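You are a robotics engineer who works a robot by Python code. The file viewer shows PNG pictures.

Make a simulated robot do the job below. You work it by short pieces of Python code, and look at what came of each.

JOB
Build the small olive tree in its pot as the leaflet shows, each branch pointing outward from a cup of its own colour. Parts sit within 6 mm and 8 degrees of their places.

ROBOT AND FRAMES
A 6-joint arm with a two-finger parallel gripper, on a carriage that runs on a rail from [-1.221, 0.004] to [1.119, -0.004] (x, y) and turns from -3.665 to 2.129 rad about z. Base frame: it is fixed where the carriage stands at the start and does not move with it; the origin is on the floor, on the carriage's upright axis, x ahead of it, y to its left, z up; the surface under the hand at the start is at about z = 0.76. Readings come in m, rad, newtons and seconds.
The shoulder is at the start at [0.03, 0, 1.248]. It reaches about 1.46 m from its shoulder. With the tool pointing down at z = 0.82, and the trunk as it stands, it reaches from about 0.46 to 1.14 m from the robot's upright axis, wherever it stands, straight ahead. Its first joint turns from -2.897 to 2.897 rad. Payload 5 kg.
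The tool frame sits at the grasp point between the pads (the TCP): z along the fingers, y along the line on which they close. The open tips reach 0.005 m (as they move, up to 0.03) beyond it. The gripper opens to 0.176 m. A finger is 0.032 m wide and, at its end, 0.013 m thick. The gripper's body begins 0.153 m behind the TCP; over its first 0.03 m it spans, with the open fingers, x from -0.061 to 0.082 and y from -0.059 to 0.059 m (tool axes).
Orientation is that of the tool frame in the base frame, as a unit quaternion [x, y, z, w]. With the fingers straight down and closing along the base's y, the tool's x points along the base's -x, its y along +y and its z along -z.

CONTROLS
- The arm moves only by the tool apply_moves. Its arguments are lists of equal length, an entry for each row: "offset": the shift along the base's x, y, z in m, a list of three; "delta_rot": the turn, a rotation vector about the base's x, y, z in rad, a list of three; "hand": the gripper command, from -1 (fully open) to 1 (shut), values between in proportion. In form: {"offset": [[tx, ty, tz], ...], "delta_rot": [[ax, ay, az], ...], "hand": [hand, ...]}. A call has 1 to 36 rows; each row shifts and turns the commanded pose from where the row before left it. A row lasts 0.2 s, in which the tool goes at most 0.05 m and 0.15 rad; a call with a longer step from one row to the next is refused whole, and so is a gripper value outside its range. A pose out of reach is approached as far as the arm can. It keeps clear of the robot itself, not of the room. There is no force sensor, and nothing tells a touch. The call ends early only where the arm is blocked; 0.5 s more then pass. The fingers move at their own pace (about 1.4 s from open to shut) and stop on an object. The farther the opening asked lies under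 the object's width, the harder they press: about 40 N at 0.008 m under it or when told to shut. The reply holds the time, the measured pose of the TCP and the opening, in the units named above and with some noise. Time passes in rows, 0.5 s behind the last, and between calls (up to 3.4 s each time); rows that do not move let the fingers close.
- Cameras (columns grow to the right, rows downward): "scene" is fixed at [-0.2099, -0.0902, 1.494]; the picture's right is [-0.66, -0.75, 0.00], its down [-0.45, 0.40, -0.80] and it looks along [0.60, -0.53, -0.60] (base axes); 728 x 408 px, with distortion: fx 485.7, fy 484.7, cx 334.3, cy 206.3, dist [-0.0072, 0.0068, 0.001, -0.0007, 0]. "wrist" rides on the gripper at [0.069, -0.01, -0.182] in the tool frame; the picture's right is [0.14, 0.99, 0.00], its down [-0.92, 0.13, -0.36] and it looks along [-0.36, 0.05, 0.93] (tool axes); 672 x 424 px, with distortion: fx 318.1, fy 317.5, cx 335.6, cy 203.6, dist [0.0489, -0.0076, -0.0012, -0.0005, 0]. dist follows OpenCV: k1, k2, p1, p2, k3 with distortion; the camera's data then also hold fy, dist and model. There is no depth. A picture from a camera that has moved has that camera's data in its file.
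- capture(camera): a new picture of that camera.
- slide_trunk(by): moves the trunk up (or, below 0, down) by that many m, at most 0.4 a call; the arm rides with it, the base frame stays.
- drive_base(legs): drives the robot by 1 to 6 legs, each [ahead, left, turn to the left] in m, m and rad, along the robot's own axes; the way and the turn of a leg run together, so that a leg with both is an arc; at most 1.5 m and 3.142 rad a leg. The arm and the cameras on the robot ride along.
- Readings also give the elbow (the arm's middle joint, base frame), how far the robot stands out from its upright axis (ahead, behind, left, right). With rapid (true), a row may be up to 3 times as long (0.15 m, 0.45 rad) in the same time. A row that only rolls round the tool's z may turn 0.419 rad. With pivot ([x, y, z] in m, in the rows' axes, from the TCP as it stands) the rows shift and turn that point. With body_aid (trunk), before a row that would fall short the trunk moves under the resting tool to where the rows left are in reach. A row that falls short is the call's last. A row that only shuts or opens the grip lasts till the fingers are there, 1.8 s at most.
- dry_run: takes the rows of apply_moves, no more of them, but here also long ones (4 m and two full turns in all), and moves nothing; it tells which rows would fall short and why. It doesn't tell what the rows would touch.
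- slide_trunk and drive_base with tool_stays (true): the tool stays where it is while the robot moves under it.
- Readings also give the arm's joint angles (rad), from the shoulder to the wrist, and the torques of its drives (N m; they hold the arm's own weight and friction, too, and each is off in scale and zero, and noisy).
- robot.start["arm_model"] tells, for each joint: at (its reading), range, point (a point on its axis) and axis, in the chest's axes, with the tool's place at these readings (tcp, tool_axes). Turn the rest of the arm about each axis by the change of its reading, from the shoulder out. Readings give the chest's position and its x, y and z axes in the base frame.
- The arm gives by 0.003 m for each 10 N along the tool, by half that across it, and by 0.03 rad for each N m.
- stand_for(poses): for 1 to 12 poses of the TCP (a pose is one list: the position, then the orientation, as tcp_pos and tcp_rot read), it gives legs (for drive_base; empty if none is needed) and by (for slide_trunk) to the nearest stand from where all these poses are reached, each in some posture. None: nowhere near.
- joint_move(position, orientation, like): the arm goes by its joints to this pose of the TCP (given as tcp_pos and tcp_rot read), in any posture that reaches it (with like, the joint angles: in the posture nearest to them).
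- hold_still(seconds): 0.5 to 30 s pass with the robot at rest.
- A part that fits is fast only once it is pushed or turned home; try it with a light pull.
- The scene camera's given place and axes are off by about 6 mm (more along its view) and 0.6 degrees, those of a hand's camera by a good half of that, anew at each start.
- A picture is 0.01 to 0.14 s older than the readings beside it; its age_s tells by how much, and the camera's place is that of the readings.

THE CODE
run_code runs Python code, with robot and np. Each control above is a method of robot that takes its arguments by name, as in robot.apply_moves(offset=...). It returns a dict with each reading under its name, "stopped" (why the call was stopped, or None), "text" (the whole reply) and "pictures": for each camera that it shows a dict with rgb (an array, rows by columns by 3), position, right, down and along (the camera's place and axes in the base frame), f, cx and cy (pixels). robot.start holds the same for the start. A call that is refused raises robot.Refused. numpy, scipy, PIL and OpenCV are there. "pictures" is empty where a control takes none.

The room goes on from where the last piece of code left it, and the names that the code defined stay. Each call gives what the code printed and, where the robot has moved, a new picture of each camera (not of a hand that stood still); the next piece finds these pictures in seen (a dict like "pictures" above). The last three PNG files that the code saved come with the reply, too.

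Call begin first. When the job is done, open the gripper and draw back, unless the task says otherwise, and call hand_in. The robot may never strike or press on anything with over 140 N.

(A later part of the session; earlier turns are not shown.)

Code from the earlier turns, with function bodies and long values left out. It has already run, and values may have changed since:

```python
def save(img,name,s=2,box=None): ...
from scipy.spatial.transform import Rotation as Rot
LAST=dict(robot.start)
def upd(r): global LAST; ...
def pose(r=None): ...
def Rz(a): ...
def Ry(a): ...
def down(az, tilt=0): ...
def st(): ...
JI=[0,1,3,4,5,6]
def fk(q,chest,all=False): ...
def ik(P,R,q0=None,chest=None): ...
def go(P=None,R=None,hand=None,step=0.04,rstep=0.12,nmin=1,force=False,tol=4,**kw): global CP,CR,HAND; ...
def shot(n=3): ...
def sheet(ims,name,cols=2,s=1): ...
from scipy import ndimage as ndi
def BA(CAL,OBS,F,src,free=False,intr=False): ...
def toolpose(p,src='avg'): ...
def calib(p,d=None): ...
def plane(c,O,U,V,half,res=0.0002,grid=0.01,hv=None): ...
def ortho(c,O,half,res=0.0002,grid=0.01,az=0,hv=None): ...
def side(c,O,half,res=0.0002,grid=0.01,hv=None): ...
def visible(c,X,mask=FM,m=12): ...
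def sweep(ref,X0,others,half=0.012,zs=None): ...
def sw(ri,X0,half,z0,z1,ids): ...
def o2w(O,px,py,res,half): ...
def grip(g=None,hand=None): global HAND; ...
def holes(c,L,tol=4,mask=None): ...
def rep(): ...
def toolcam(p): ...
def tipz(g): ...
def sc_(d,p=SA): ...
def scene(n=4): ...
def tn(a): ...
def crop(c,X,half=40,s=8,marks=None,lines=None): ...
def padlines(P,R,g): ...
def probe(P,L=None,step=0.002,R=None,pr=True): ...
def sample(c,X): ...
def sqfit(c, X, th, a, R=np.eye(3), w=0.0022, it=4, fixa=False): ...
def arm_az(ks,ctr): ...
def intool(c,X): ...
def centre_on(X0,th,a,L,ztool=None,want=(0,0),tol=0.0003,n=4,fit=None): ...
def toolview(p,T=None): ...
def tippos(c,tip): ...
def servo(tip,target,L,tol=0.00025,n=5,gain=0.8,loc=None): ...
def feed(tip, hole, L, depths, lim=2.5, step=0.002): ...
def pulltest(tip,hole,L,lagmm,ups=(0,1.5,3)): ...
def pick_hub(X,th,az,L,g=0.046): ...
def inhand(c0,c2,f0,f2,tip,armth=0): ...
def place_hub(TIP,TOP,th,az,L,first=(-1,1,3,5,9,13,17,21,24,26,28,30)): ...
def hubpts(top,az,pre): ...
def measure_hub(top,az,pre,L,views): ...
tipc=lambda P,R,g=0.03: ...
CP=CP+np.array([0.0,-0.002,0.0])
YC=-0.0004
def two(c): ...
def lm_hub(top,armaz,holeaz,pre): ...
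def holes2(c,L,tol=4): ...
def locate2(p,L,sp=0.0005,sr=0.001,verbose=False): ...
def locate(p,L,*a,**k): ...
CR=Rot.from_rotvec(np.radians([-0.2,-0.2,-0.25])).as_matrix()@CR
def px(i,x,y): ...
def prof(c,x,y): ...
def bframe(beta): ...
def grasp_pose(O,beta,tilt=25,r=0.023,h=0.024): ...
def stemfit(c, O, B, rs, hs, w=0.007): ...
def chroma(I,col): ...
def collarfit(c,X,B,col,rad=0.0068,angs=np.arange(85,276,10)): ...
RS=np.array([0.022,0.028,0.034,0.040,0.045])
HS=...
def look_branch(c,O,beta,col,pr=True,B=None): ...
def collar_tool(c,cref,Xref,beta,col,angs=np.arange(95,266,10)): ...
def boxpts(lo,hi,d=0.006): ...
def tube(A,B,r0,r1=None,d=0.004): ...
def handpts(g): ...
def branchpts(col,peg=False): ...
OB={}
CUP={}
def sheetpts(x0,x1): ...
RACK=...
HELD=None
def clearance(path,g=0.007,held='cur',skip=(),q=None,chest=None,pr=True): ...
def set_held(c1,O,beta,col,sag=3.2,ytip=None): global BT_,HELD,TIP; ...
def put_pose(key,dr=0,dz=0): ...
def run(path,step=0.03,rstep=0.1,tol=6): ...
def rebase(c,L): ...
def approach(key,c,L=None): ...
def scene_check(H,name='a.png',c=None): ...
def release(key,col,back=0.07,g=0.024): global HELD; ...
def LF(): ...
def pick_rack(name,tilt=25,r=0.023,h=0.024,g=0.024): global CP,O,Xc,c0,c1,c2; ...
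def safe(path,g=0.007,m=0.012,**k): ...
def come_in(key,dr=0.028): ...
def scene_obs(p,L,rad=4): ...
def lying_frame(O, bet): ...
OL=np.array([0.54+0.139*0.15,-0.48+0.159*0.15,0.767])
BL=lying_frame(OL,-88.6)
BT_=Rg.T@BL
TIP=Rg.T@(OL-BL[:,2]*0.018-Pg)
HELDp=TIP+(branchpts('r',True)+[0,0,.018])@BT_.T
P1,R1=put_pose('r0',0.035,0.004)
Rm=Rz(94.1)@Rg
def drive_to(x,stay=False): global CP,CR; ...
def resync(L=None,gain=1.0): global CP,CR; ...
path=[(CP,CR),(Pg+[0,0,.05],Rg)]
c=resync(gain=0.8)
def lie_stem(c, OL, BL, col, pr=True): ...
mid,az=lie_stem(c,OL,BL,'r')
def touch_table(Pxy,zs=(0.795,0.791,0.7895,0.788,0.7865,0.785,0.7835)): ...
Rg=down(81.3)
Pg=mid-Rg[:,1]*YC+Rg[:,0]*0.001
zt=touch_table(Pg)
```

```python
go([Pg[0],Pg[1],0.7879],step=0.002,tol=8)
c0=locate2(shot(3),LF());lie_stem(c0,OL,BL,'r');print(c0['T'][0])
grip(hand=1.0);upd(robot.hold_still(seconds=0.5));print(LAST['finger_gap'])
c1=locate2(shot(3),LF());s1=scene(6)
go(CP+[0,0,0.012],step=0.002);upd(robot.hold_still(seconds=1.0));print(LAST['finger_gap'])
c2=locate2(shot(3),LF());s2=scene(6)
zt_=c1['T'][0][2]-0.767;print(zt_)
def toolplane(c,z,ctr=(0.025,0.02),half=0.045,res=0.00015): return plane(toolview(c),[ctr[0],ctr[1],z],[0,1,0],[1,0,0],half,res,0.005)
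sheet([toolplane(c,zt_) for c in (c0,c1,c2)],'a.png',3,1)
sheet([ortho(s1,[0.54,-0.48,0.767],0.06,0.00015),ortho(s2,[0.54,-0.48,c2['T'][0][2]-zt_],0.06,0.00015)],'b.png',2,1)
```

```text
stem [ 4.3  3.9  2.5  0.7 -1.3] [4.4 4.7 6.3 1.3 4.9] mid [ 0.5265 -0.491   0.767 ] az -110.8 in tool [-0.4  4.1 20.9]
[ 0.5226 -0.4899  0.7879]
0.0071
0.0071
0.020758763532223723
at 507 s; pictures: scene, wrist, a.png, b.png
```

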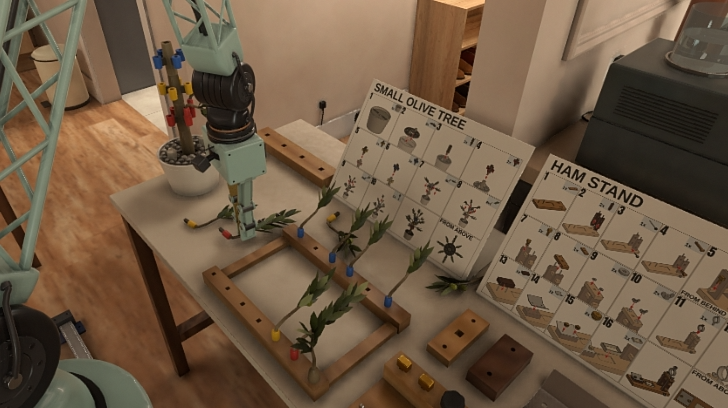

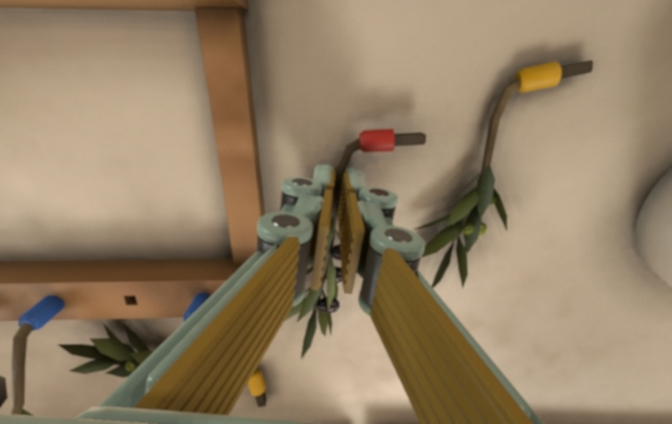

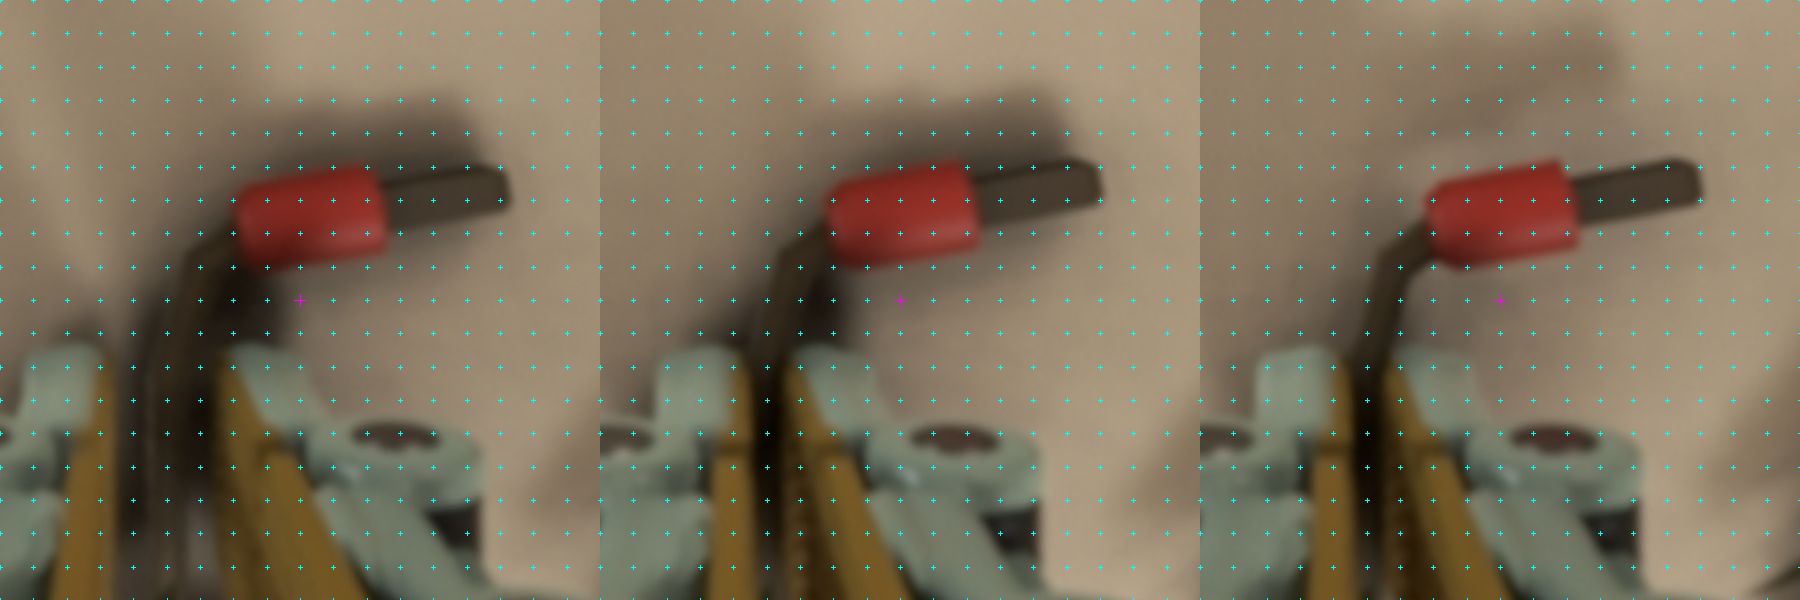

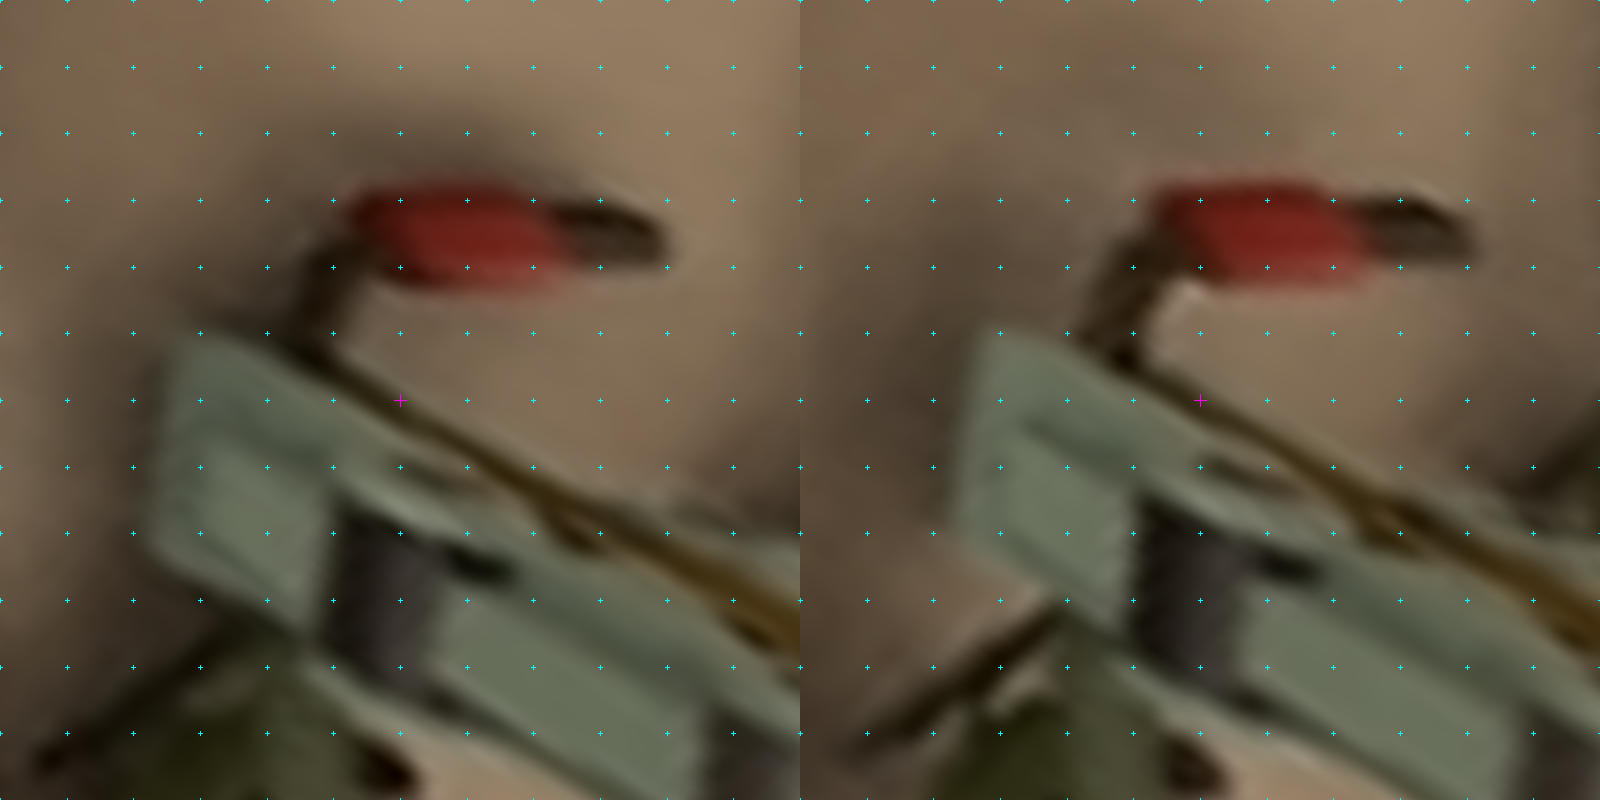

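```python
def edge_pair(I,s,sign):
    g=np.gradient(I)*sign;mid=len(s)//2
    def sub(gg,idx):
        i=idx[np.argmax(gg[idx])];m=np.clip(gg-0.5*gg[i],0,None);lab,_=ndi.label(m>0);m=m*(lab==lab[i]);return (m*s).sum()/m.sum()
    return sub(g,np.arange(0,mid-3)),sub(-g,np.arange(mid+3,len(s)))
def axisfit(c,O,B,col,it=3,pr=True):
    # O collar-bottom centre, B columns (b, lateral, up); camera looks roughly along lateral; refines O and the turn about lateral
    O=np.array(O,float)
    for k in range(it):
        hs=[];ms=[];ws=[]
        for h in (0.003,0.006,0.009,0.012,0.015,-0.004,-0.007,-0.010,-0.013):
            w=0.0105 if h>0 else 0.0065;s=np.linspace(-w,w,85)
            I=sample(c,O+B[:,2]*h+s[:,None]*B[:,0])
            a,b=edge_pair(chroma(I,col),s,1) if h>0 else edge_pair(I[:,0],s,-1)
            hs.append(h);ms.append((a+b)/2);ws.append(b-a)
        hs,ms=np.array(hs),np.array(ms);kk=np.polyfit(hs,ms,1)
        e=[]
        for r_ in (-0.005,0.005):
            s=np.linspace(-0.004,0.004,41);I=chroma(sample(c,O+B[:,0]*(r_+kk[1])+s[:,None]*B[:,2]),col);g=np.gradient(I);m=np.clip(g-0.5*g.max(),0,None);e.append((m*s).sum()/m.sum())
        O=O+B[:,0]*kk[1]+B[:,2]*np.mean(e);B=B@Ry(np.degrees(kk[0]))
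    if pr: print('axis res',((ms-np.polyval(kk,hs))*1000).round(2),'w',(np.array(ws)*1000).round(1),'O',(O*1000).round(2),'up',B[:,2])
    return O,B
def tool_lying(ang):
    u=-np.array([np.sin(np.radians(ang)),np.cos(np.radians(ang)),0]);b=np.array([-np.cos(np.radians(ang)),np.sin(np.radians(ang)),0]);return np.stack([b,np.cross(u,b),u],1)
Ot,Bt=axisfit(toolview(c2),[0.03955,0.03065,zt_],tool_lying(11),'r')
def set_held_lying(Ot,Bt,col,rise=0.0):
    global BT_,TIP,HELD
    BT_=Bt@Rz(rise);TIP=Ot-Bt[:,2]*0.018;HELD=TIP+(branchpts(col,True)+[0,0,.018])@BT_.T
set_held_lying(Ot,Bt,'r',1.5);print(TIP,BT_)
P1,R1=put_pose('r0',0.035,0.004)
def half(Ra,Rb,f=0.5): return Rot.from_rotvec(f*Rot.from_matrix(Rb@Ra.T).as_rotvec()).as_matrix()@Ra
Rm=Rz(94.1)@Rg
go(CP+[0,0,0.06],step=0.015)
path=[(CP,CR),([0.48,-0.42,1.0],Rg),([0.55,-0.36,1.12],Rz(47)@Rg),([0.72,-0.33,1.12],Rm),([0.86,-0.36,1.08],half(Rm,R1)),(P1+[0,0.1,0.0],R1),(P1,R1)]
safe(path);run(path,rstep=0.08);upd(robot.hold_still(seconds=0.5));st()
c=calib(shot(4));s_=scene(8)
axisfit(toolview(c),Ot,Bt,'r')
```

```text
axis res [ 0.09  0.04  0.01 -0.02 -0.06 -0.05  0.01  0.02 -0.05] w [13.1 13.1 13.1 13.  12.8  7.6  7.6  7.7  7.6] O [39.4  30.41 20.76] up [-0.182  -0.9833  0.    ]
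[0.0427 0.0481 0.0208] [[-0.983   0.0257 -0.182 ]
 [ 0.182  -0.0048 -0.9833]
 [-0.0262 -0.9997  0.    ]]
clear: {'hand-br_r2': (25, [0.52, -0.483, 0.873]), 'held-rack_uA': (40, [0.516, -0.477, 0.885]), 'held-br_r2': (34, [0.525, -0.382, 1.076]), 'held-tree': (23, [0.894, -0.485, 1.024])} min|q6| 0.40 q end [ 0.25  0.78  0.    2.2  -1.89  1.52  1.6 ]
tcp [ 0.8952 -0.484   1.024 ] err mm [ 1.   1.1 -0.4] deg [ 0.2  -0.06  0.09] gap 0.0071 q [0.25, 0.778, 0.0, 2.197, -1.888, 1.515, 1.599] t 521.9
axis res [-0.16 -0.14 -0.07  0.11  0.11  0.09  0.02 -0.02  0.06] w [12.7 12.8 12.1 11.9 12.   7.4  7.3  7.2  7. ] O [39.76 30.25 20.76] up [-0.165  -0.9863  0.    ]
at 522 s; pictures: scene, wrist
```

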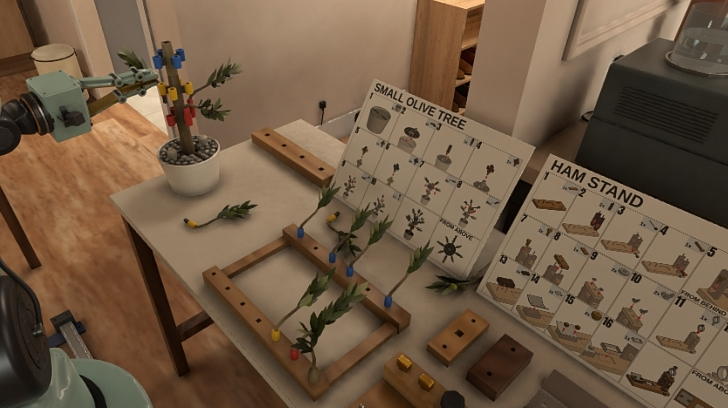

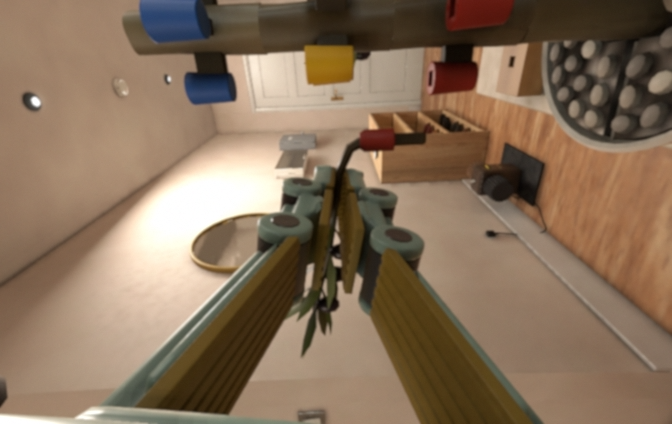

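```python
def circ(X,r,n=40): a=np.linspace(0,2*np.pi,n);return np.array(X)+r*np.stack([np.cos(a),np.sin(a),0*a],1)
def sq(X,a,az): return np.array(X)+(np.array([[1,1,0],[-1,1,0],[-1,-1,0],[1,-1,0],[1,1,0]])*a/2)@Rz(az).T
def pegl(c):
    T=tippos(c,TIP);B=c['T'][1]@BT_
    return [(T+(np.array([[1,1,0],[-1,1,0],[-1,-1,0],[1,-1,0],[1,1,0]])*0.0033)@B.T,(0,255,0)),(T+B[:,2]*0.018+circ([0,0,0],0.0066)@B.T,(0,255,0)),(T+B[:,2]*0.039+circ([0,0,0],0.0066)@B.T,(0,255,0))]
def cupl(key):
    X,be=CUP[key];return [circ(X,0.0085),sq(X,0.0073,be)]
H=CUP['r0'][0]
L_=pegl(c)+cupl('r0')+cupl('u0')+cupl('y0')+cupl('r1')
sheet([np.rot90(crop(c,H+[0.018,0,0.008],55,7,lines=L_),-1).copy(),crop(s_,H+[0.018,0,0.01],24,16,lines=L_)],'a.png',2,1)
save(np.rot90(crop(c,H+[0.0,0,0.07],170,3,lines=L_),-1).copy(),'b.png',1)
print(tippos(c,TIP)-H,c['T'][0]-CP)
```

```text
[0.0349 0.0036 0.0031] [-0.0001  0.     -0.0008]
at 522 s; pictures: a.png, b.png
```

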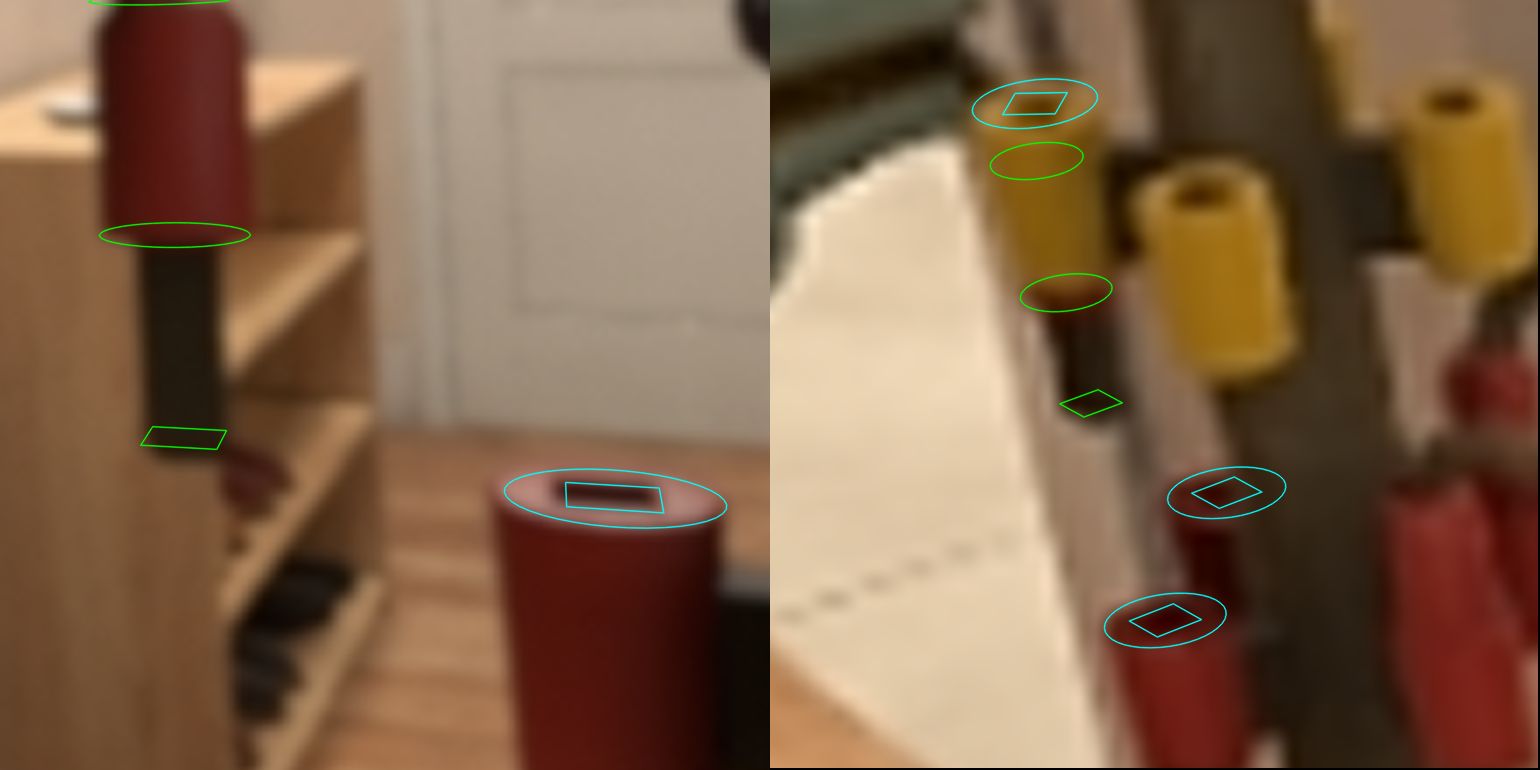

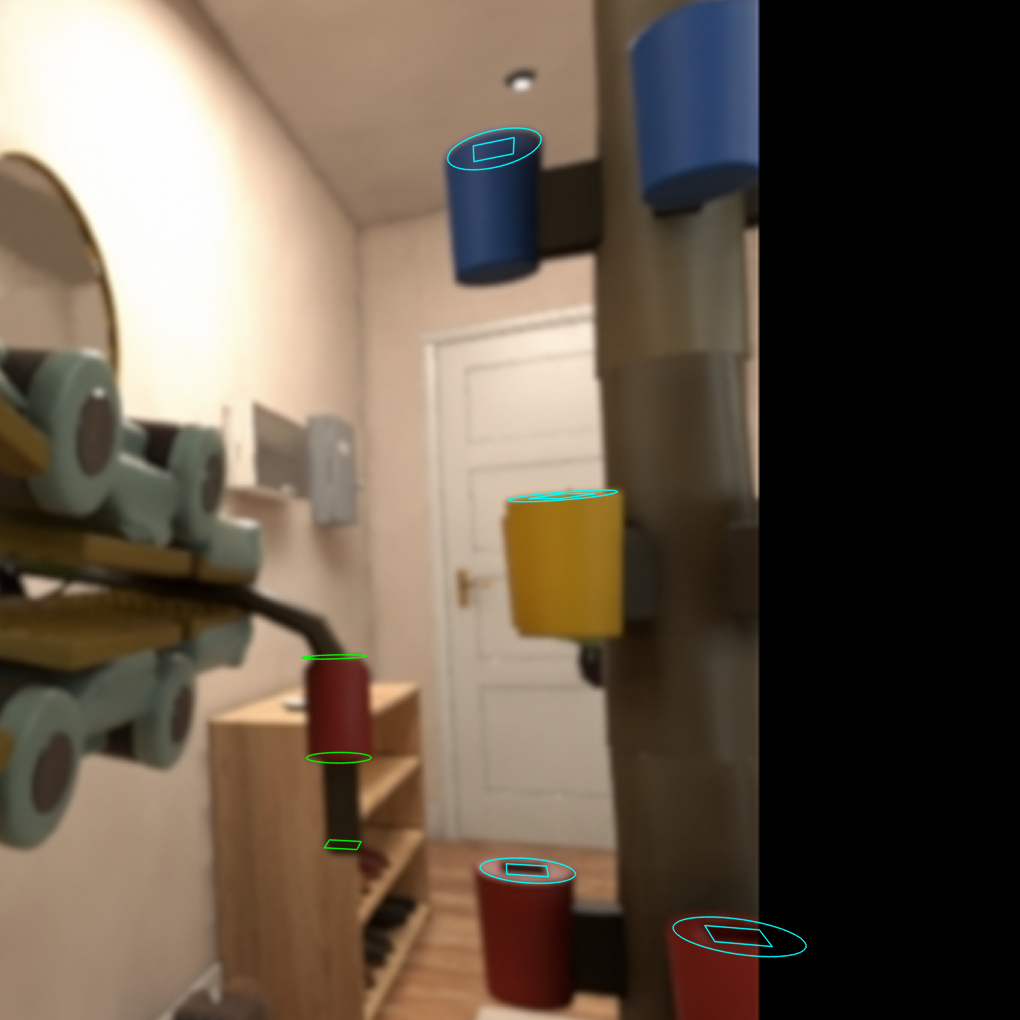

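```python
TIP=Ot+[0.00015,0,0]-Bt[:,2]*0.0193
def cup_side(c,key,H=None):
    # radial and height offset of the cup's mouth, seen from the side
    X,be=CUP[key];X=X if H is None else H;B=Rz(be);col=key[0];ms=[]
    for h in (-0.0035,-0.005):
        s=np.linspace(-0.013,0.013,105);a,b=edge_pair(chroma(sample(c,X+[0,0,h]+s[:,None]*B[:,0]),col),s,1);ms.append(((a+b)/2,b-a))
    ms=np.array(ms)
    a_=np.arange(-0.006,0.006,0.0001);b_=np.arange(-0.003,0.003,0.0001);A_,B_=np.meshgrid(a_,b_)
    I=sample(c,X+(A_+ms[:,0].mean())[...,None]*B[:,0]+B_[...,None]*np.array([0,0,1])).max(-1)
    core=(np.abs(A_)<0.002)&(np.abs(B_)<0.0016);i0=np.unravel_index(np.where(core,I,999).argmin(),I.shape);lo=I[i0];hi=min(I[i0[0],:15].max(),I[i0[0],-15:].max())
    lab,_=ndi.label(I<lo+0.35*(hi-lo));m=lab==lab[i0]
    return ms[:,0].mean(),ms[:,1].mean(),A_[m].mean()+ms[:,0].mean(),B_[m].mean(),np.ptp(A_[m])
def side_state(key,pr=True):
    c=calib(shot(3));X,be=CUP[key];B=Rz(be);r_,w,rh,zh,wh=cup_side(c,key);q=B.T@(tippos(c,TIP)-X)
    d=np.array([q[0]-r_,q[1],q[2]-zh])
    if pr: print('cup r %.2f w %.1f hole r %.2f z %.2f w %.1f'%(r_*1e3,w*1e3,rh*1e3,zh*1e3,wh*1e3),'tip-cup (r,t,z)',(d*1000).round(2),'e',(B.T@(c['T'][0]-CP)*1000).round(1))
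    return c,d
def side_check(key,c,name='a.png',half=24):
    s_=scene(8);H=CUP[key][0];L_=pegl(c)[:1]+cupl(key)
    sheet([np.rot90(crop(c,H+[0,0,0.008],48,8,lines=L_),-1).copy(),crop(s_,H+[0,0,0.01],half,384//half,lines=L_)],name,2,1)
go(*put_pose('r0',0.016,0.004),step=0.006);c,d=side_state('r0')
go(CP-Rz(5.5)@[d[0],0,d[2]-0.003],step=0.005)
for i in range(4):
    c,d=side_state('r0')
    if abs(d[0])<0.0004: break
    go(CP-Rz(5.5)@[d[0]*0.7,0,0])
side_check('r0',c)
```

```text
cup r 0.36 w 16.0 hole r 0.29 z 0.06 w 7.1 tip-cup (r,t,z) [15.59 -0.65  2.19] e [-0.3 -0.6 -1.6]
cup r 0.67 w 16.2 hole r 0.87 z -0.23 w 6.9 tip-cup (r,t,z) [-0.38 -0.01  3.89] e [-0.4 -0.1 -1. ]
at 524 s; pictures: scene, wrist, a.png
```

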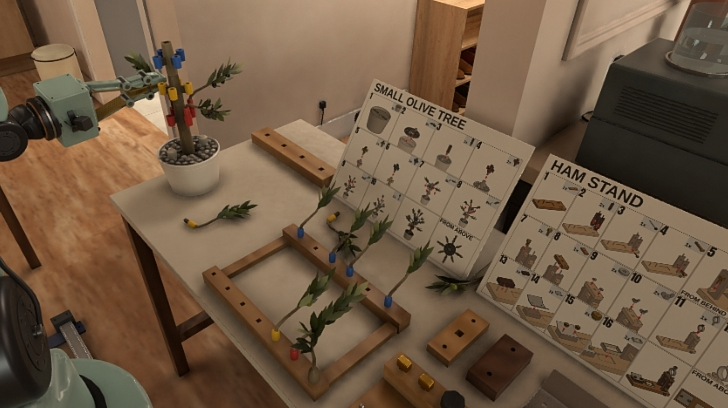

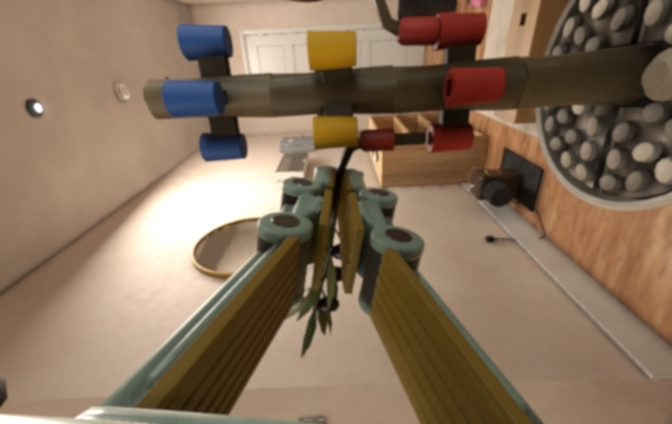

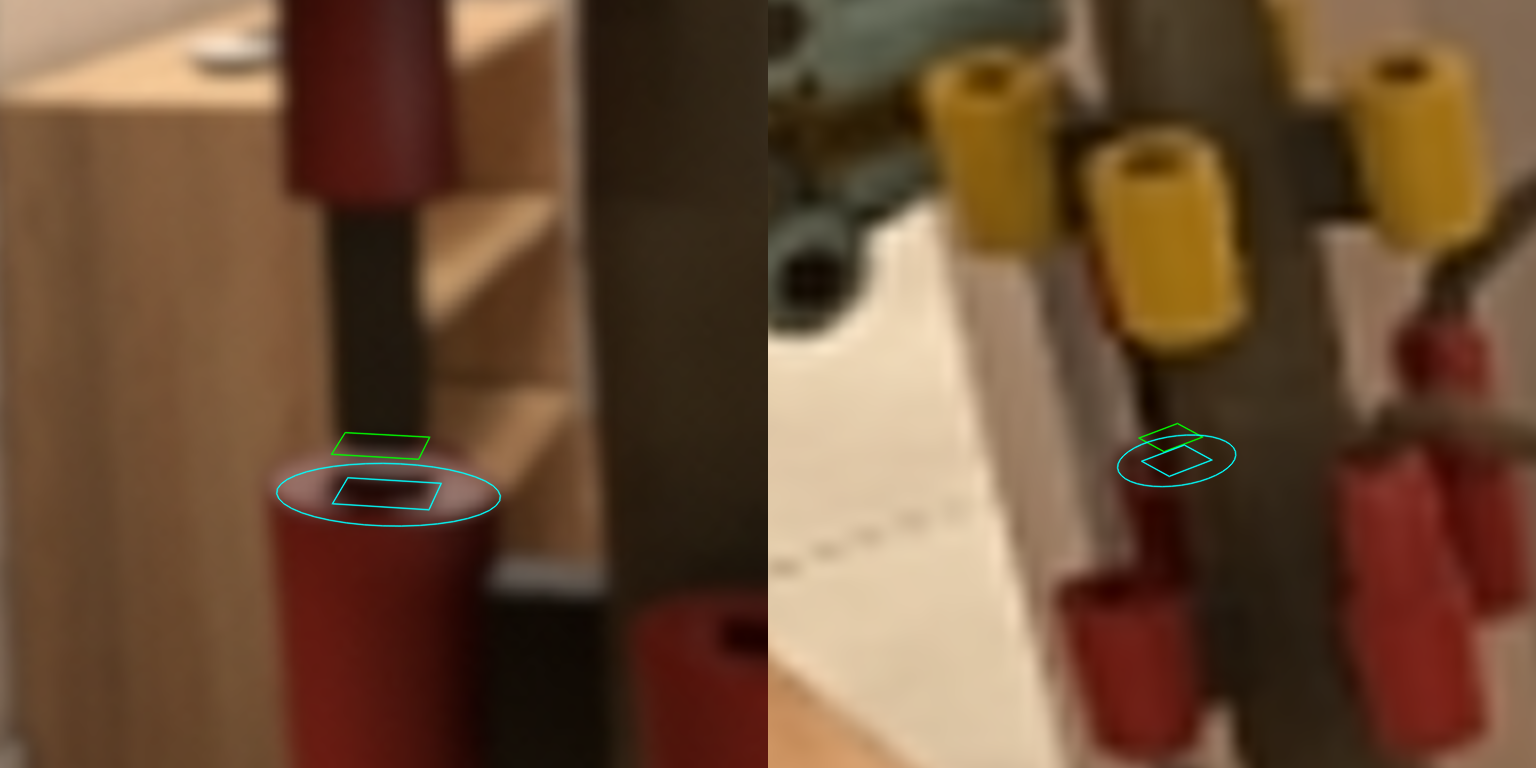

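```python
def cup_bottom(c,key):
    X,be=CUP[key];B=Rz(be);s=np.linspace(-0.006,0.006,61);out=[]
    for r_ in (0.001,0.003):
        I=chroma(sample(c,X+B[:,0]*r_+(s-0.028)[:,None]*np.array([0,0,1])),key[0]);g=np.gradient(I);i=g.argmax();m=np.clip(g-0.5*g[i],0,None);lab,_=ndi.label(m>0);m=m*(lab==lab[i]);out.append((m*s).sum()/m.sum())
    return np.mean(out)
def feed_side(key,depths,lim=1.6,z0=None):
    X,be=CUP[key];B=Rz(be)
    c=calib(shot(3));ref=cup_bottom(c,key);r_,w,rh,zh,wh=cup_side(c,key)
    if z0 is not None: ref=z0
    else: ref-=zh
    zt=tippos(c,TIP)[2]-X[2]-(cup_bottom(c,key)-ref);base=CP.copy();print('start tip z %.2f'%(zt*1000))
    for d in depths:
        go([base[0],base[1],base[2]-zt-d/1000],step=0.002,tol=10);c=calib(shot(2));q=B.T@(tippos(c,TIP)-X)
        z=(q[2]-(cup_bottom(c,key)-ref))*1000;r_=cup_side(c,key)[0]
        print('ask %.1f z %.1f lag %.1f r %.2f t %.1f cup r %.1f'%(d,z,z+d,(q[0]-r_)*1000,q[1]*1000,r_*1000),'tq',np.array(LAST['joint torques'])[JI],LAST['finger_gap'])
        if z+d>lim: break
    return c,ref,z
c,ref,z=feed_side('r0',(-1,1,2.5,4.5))
side_check('r0',c)
```

```text
start tip z 3.89
ask -1.0 z 1.0 lag 0.0 r -0.22 t -0.3 cup r 0.5 tq [ -1.55 -53.68 -10.78  -0.05   3.56  -0.27] 0.0071
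ask 1.0 z -0.5 lag 0.5 r -0.38 t -0.4 cup r 0.3 tq [ -3.38 -54.33  -9.68   0.1    3.81  -0.23] 0.0071
ask 2.5 z -1.7 lag 0.8 r -0.26 t -0.3 cup r 0.9 tq [ -2.22 -53.81 -10.51   0.17   3.61  -0.15] 0.0071
ask 4.5 z -4.3 lag 0.2 r -0.28 t -0.3 cup r 0.2 tq [ -2.5  -53.56  -8.29   0.08   3.69  -0.5 ] 0.0071
at 527 s; pictures: scene, wrist, a.png
```

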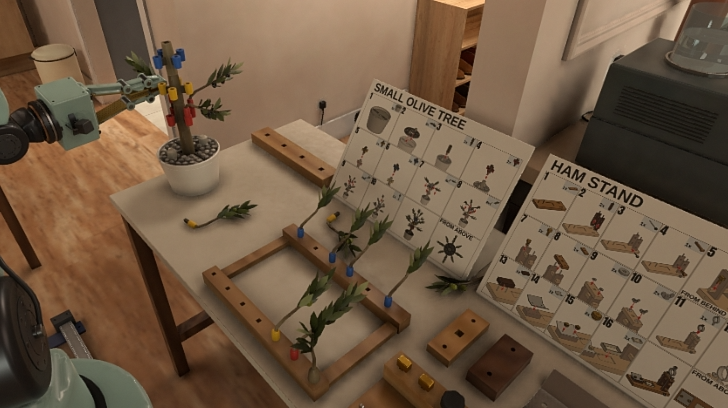

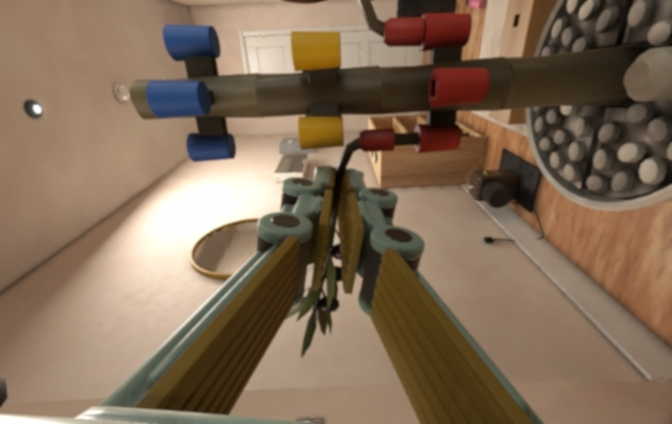

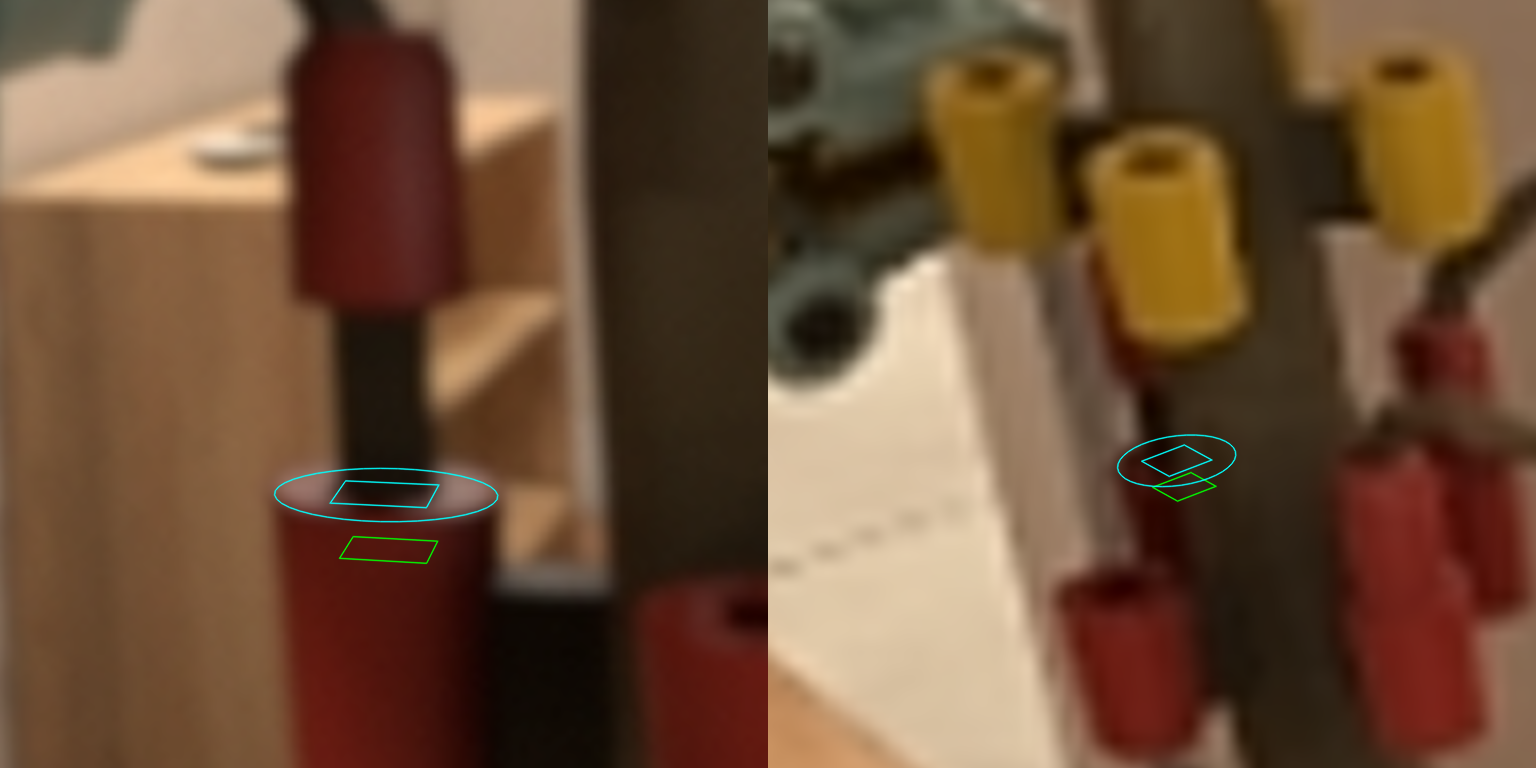

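```python
c,ref,z=feed_side('r0',(7,10,13,16,18,19.5),z0=ref)
side_check('r0',c)
```

```text
start tip z -4.25
ask 7.0 z -6.9 lag 0.1 r -0.18 t 0.1 cup r -0.0 tq [ -1.   -55.51  -8.98   0.02   3.99  -0.28] 0.0071
ask 10.0 z -9.8 lag 0.2 r -0.04 t -0.1 cup r 0.0 tq [ -2.61 -55.55  -9.12  -0.13   3.54  -0.34] 0.0071
ask 13.0 z -13.6 lag -0.6 r 0.01 t -0.3 cup r 0.2 tq [ -2.38 -54.58  -7.28   0.11   3.75  -0.09] 0.0071
ask 16.0 z -16.4 lag -0.4 r -0.09 t 0.5 cup r -0.1 tq [ -2.11 -54.52  -9.13   0.09   3.87  -0.32] 0.0071
ask 18.0 z -18.5 lag -0.5 r 0.02 t -0.5 cup r 1.0 tq [ -2.79 -54.    -9.92   0.17   3.88  -0.39] 0.0071
ask 19.5 z -19.8 lag -0.3 r -0.07 t -0.3 cup r 0.3 tq [ -0.57 -53.56  -8.01  -0.05   3.63  -0.37] 0.0071
at 531 s; pictures: scene, wrist, a.png
```

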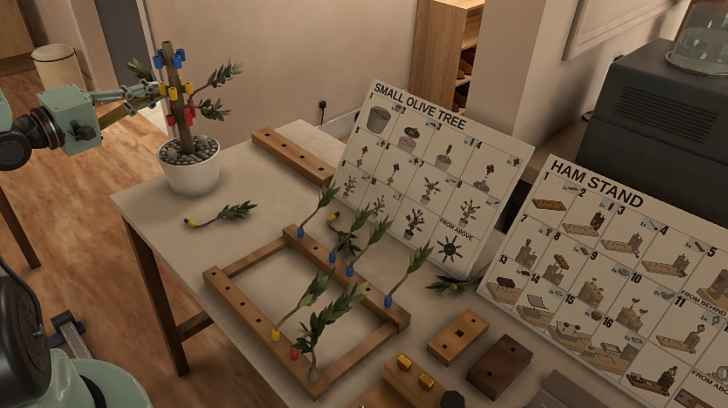

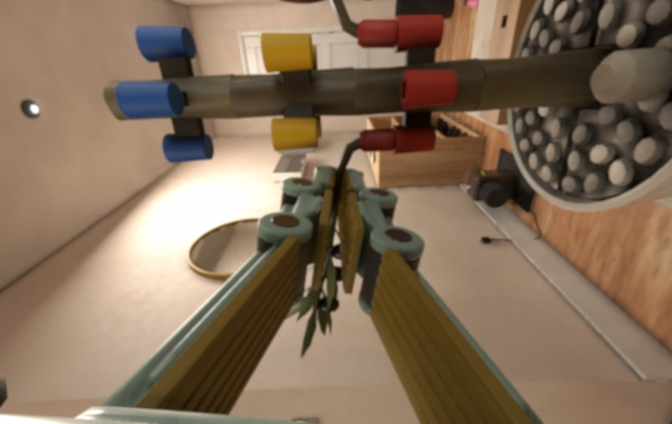

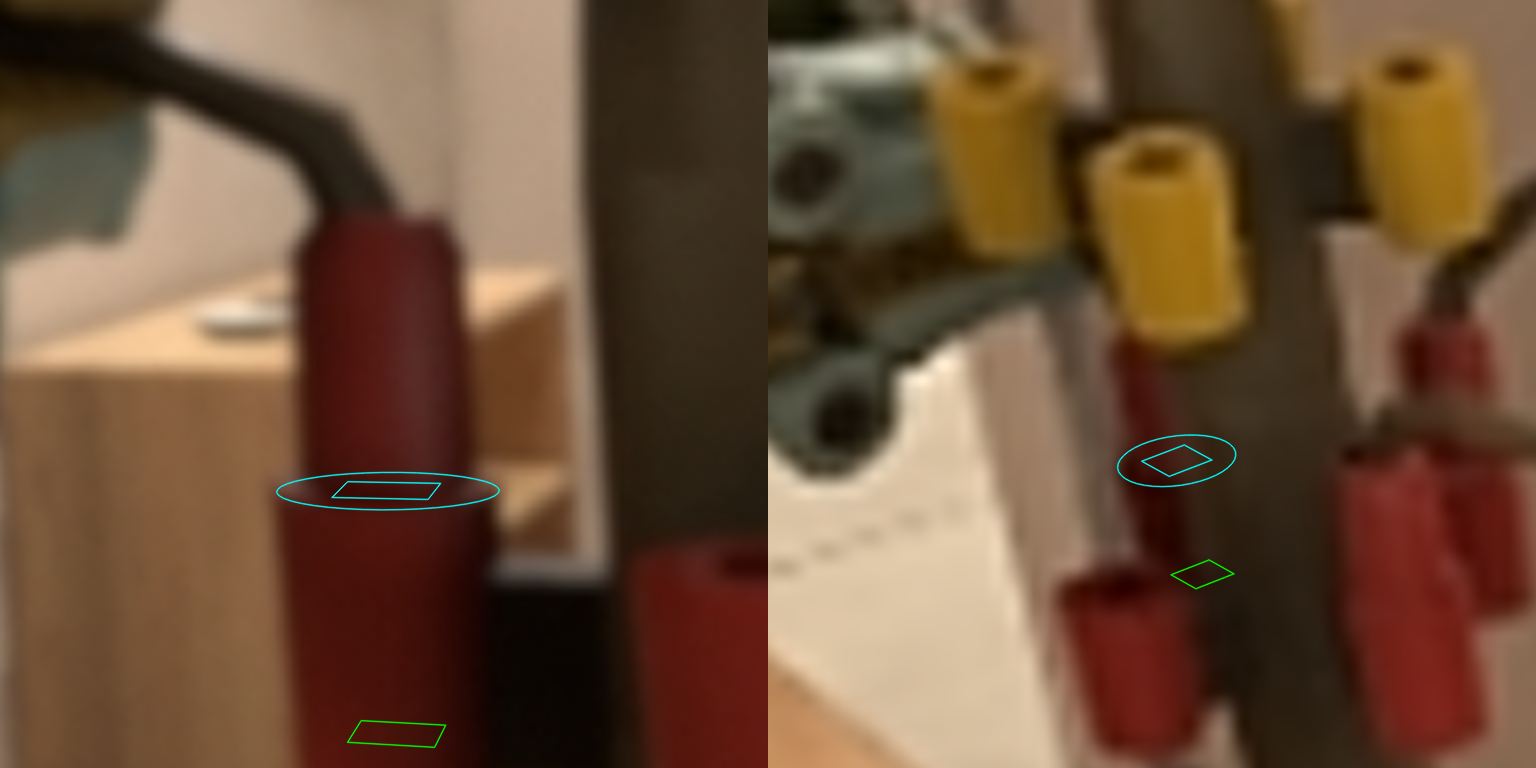

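```python
release('r0','r',back=0.07,g=0.022)
c=calib(shot(3));im=np.rot90(c['rgb'],-1).copy()
path=[(CP,CR),([0.87,-0.36,1.12],half(Rm,R1)),([0.72,-0.33,1.14],Rm),([0.55,-0.36,1.12],Rz(47)@Rg),([0.40,-0.42,1.04],down(90,10))]
safe(path,0.022);run(path,rstep=0.1);grip(0.024)
drive_to(0.35,True);resync()
save(im,'b.png',1.5)
path=[(CP,CR),([0.20,-0.45,1.0],down(90,25))];clearance(path,0.024)
P,R=grasp_pose(RACK['rC'][0],-90);clearance([path[-1],(P-R[:,2]*0.05,R),(P,R)],0.024,skip=('rack_rC',),q=ik(*path[-1])[0])
```

```text
clear: {} min|q6| 0.78 q end [1.32 0.15 0.   2.25 0.05 0.91 0.21]
base [0.3504, -0.0008, 1.0509] tcp [ 0.4009 -0.4207  1.0389]
locate2 ['k0', 'k1', 'k2', 'k4', 'k5'] res 0.1 [ 0.33  1.24 -0.46] [ 0.11 -0.05  0.12]
resync [-0.4  1.  -0.1] [ 0.11 -0.09  0.07]
clear: {} min|q6| 0.91 q end [ 1.87  0.38  0.    2.07 -0.14  1.11 -0.21]
clear: {'hand-rack_t': (14, [0.193, -0.421, 0.883]), 'hand-rack_yA': (1, [0.193, -0.4, 0.838]), 'hand-rack': (23, [0.193, -0.4, 0.838])} min|q6| 0.73 q end [ 1.9   0.57  0.    2.27 -0.21  0.73 -0.15]
at 545 s; pictures: scene, wrist, b.png
```

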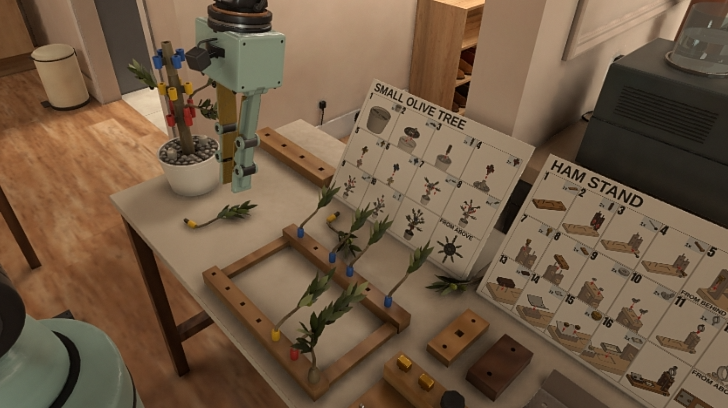

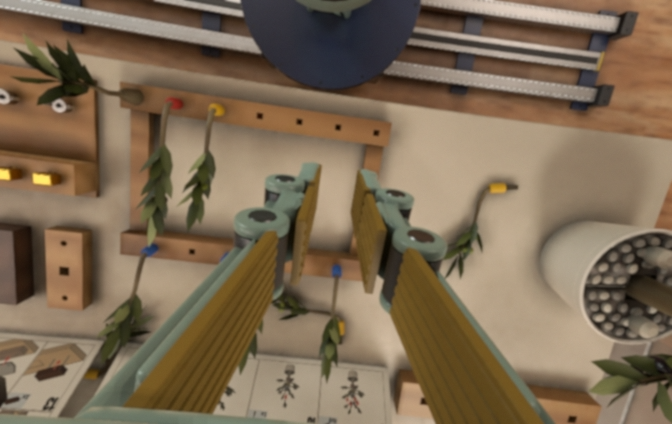

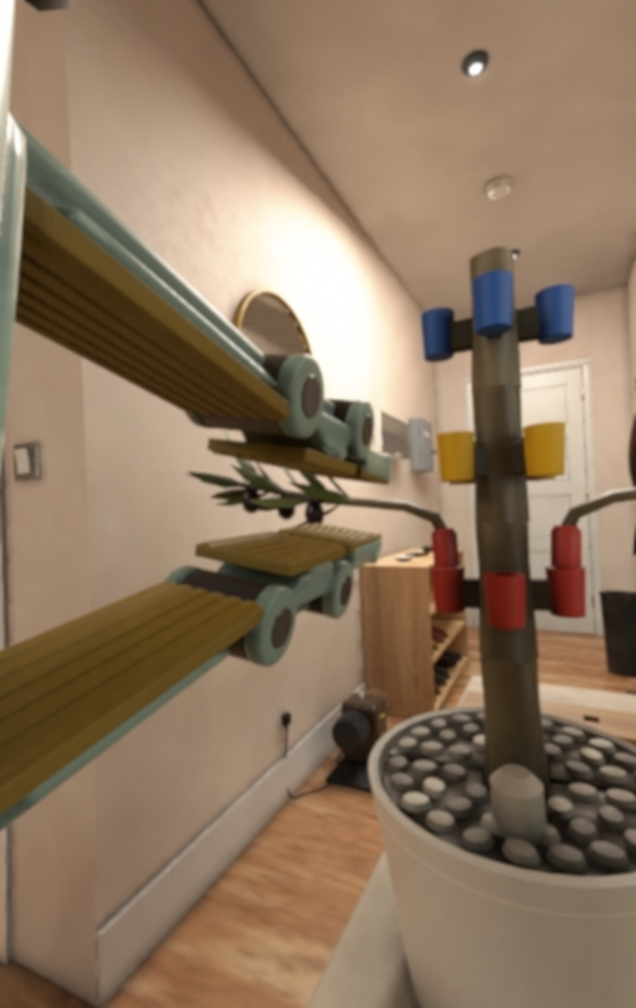

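```python
grip(0.02);run(path)
pick_rack('rC',g=0.02)
```

```text
clear: {'hand-rack_t': (14, [0.193, -0.411, 0.861]), 'hand-rack_yA': (1, [0.193, -0.406, 0.85]), 'hand-rack': (23, [0.193, -0.4, 0.838])} min|q6| 0.73 q end [ 1.9   0.57  0.    2.27 -0.21  0.73 -0.15]
locate2 ['k0', 'k1', 'k2', 'k4', 'k5'] res 0.13 [-0.26 -0.16 -1.19] [-0.02  0.    0.09]
stem [ 0.85 -0.06 -0.29 -0.2  -0.29] yaw -0.6 collar [ 2.4  -0.37 21.  ] rad 6.91 e 0.07 in tool: stem y 1.50 collar [17.41  1.38 88.85]
locate2 ['k0', 'k1', 'k5'] res 0.06 [-1.21  0.62 -0.48] [0.   0.02 0.06]
stem [-0.83 -0.98 -1.02 -1.08 -1.06] yaw -0.6 collar [ 1.78 -1.07 21.  ] rad 6.70 e 0.06 in tool: stem y -0.62 collar [16.84 -0.9  41.2 ]
gap 0.0064
closed (array([ 0.0169, -0.0008,  0.041 ]), np.float64(0.006716508992562203), np.float64(8.437049128563489e-05)) [-0.0003  0.0005  0.0017]
[-0.1  0.2  0.8] 0.0064 (array([ 0.0169, -0.0007,  0.041 ]), np.float64(0.006622823088380718), np.float64(6.740569006022552e-05))
[-0.1  0.5  1.2] 0.0064 (array([ 0.0171, -0.0007,  0.0411]), np.float64(0.0065411526463739645), np.float64(0.00010820549138715758))
[-0.7 -0.1  1.7] 0.0064 (array([ 0.0173, -0.0007,  0.0412]), np.float64(0.0063561069015218375), np.float64(7.9262107427543e-05))
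locate2 ['k0', 'k1', 'k2', 'k4', 'k5'] res 0.11 [-0.24  0.54 -1.02] [-0.02  0.03  0.18]
hole (array([ 0.1931, -0.3656,  0.7888]), np.float64(-0.3746800208622), np.float64(0.007238072686317325), np.float64(0.00011099608298247874)) (array([ 0.0169, -0.0007,  0.041 ]), np.float64(0.006589008542763885), np.float64(8.735499145447889e-05))
collar top off hole [ 1.6385 -0.8085 21.    ]
tip by hole [ 2.2494 -0.135  77.2187]
at 558 s; pictures: scene, wrist, a.png
```

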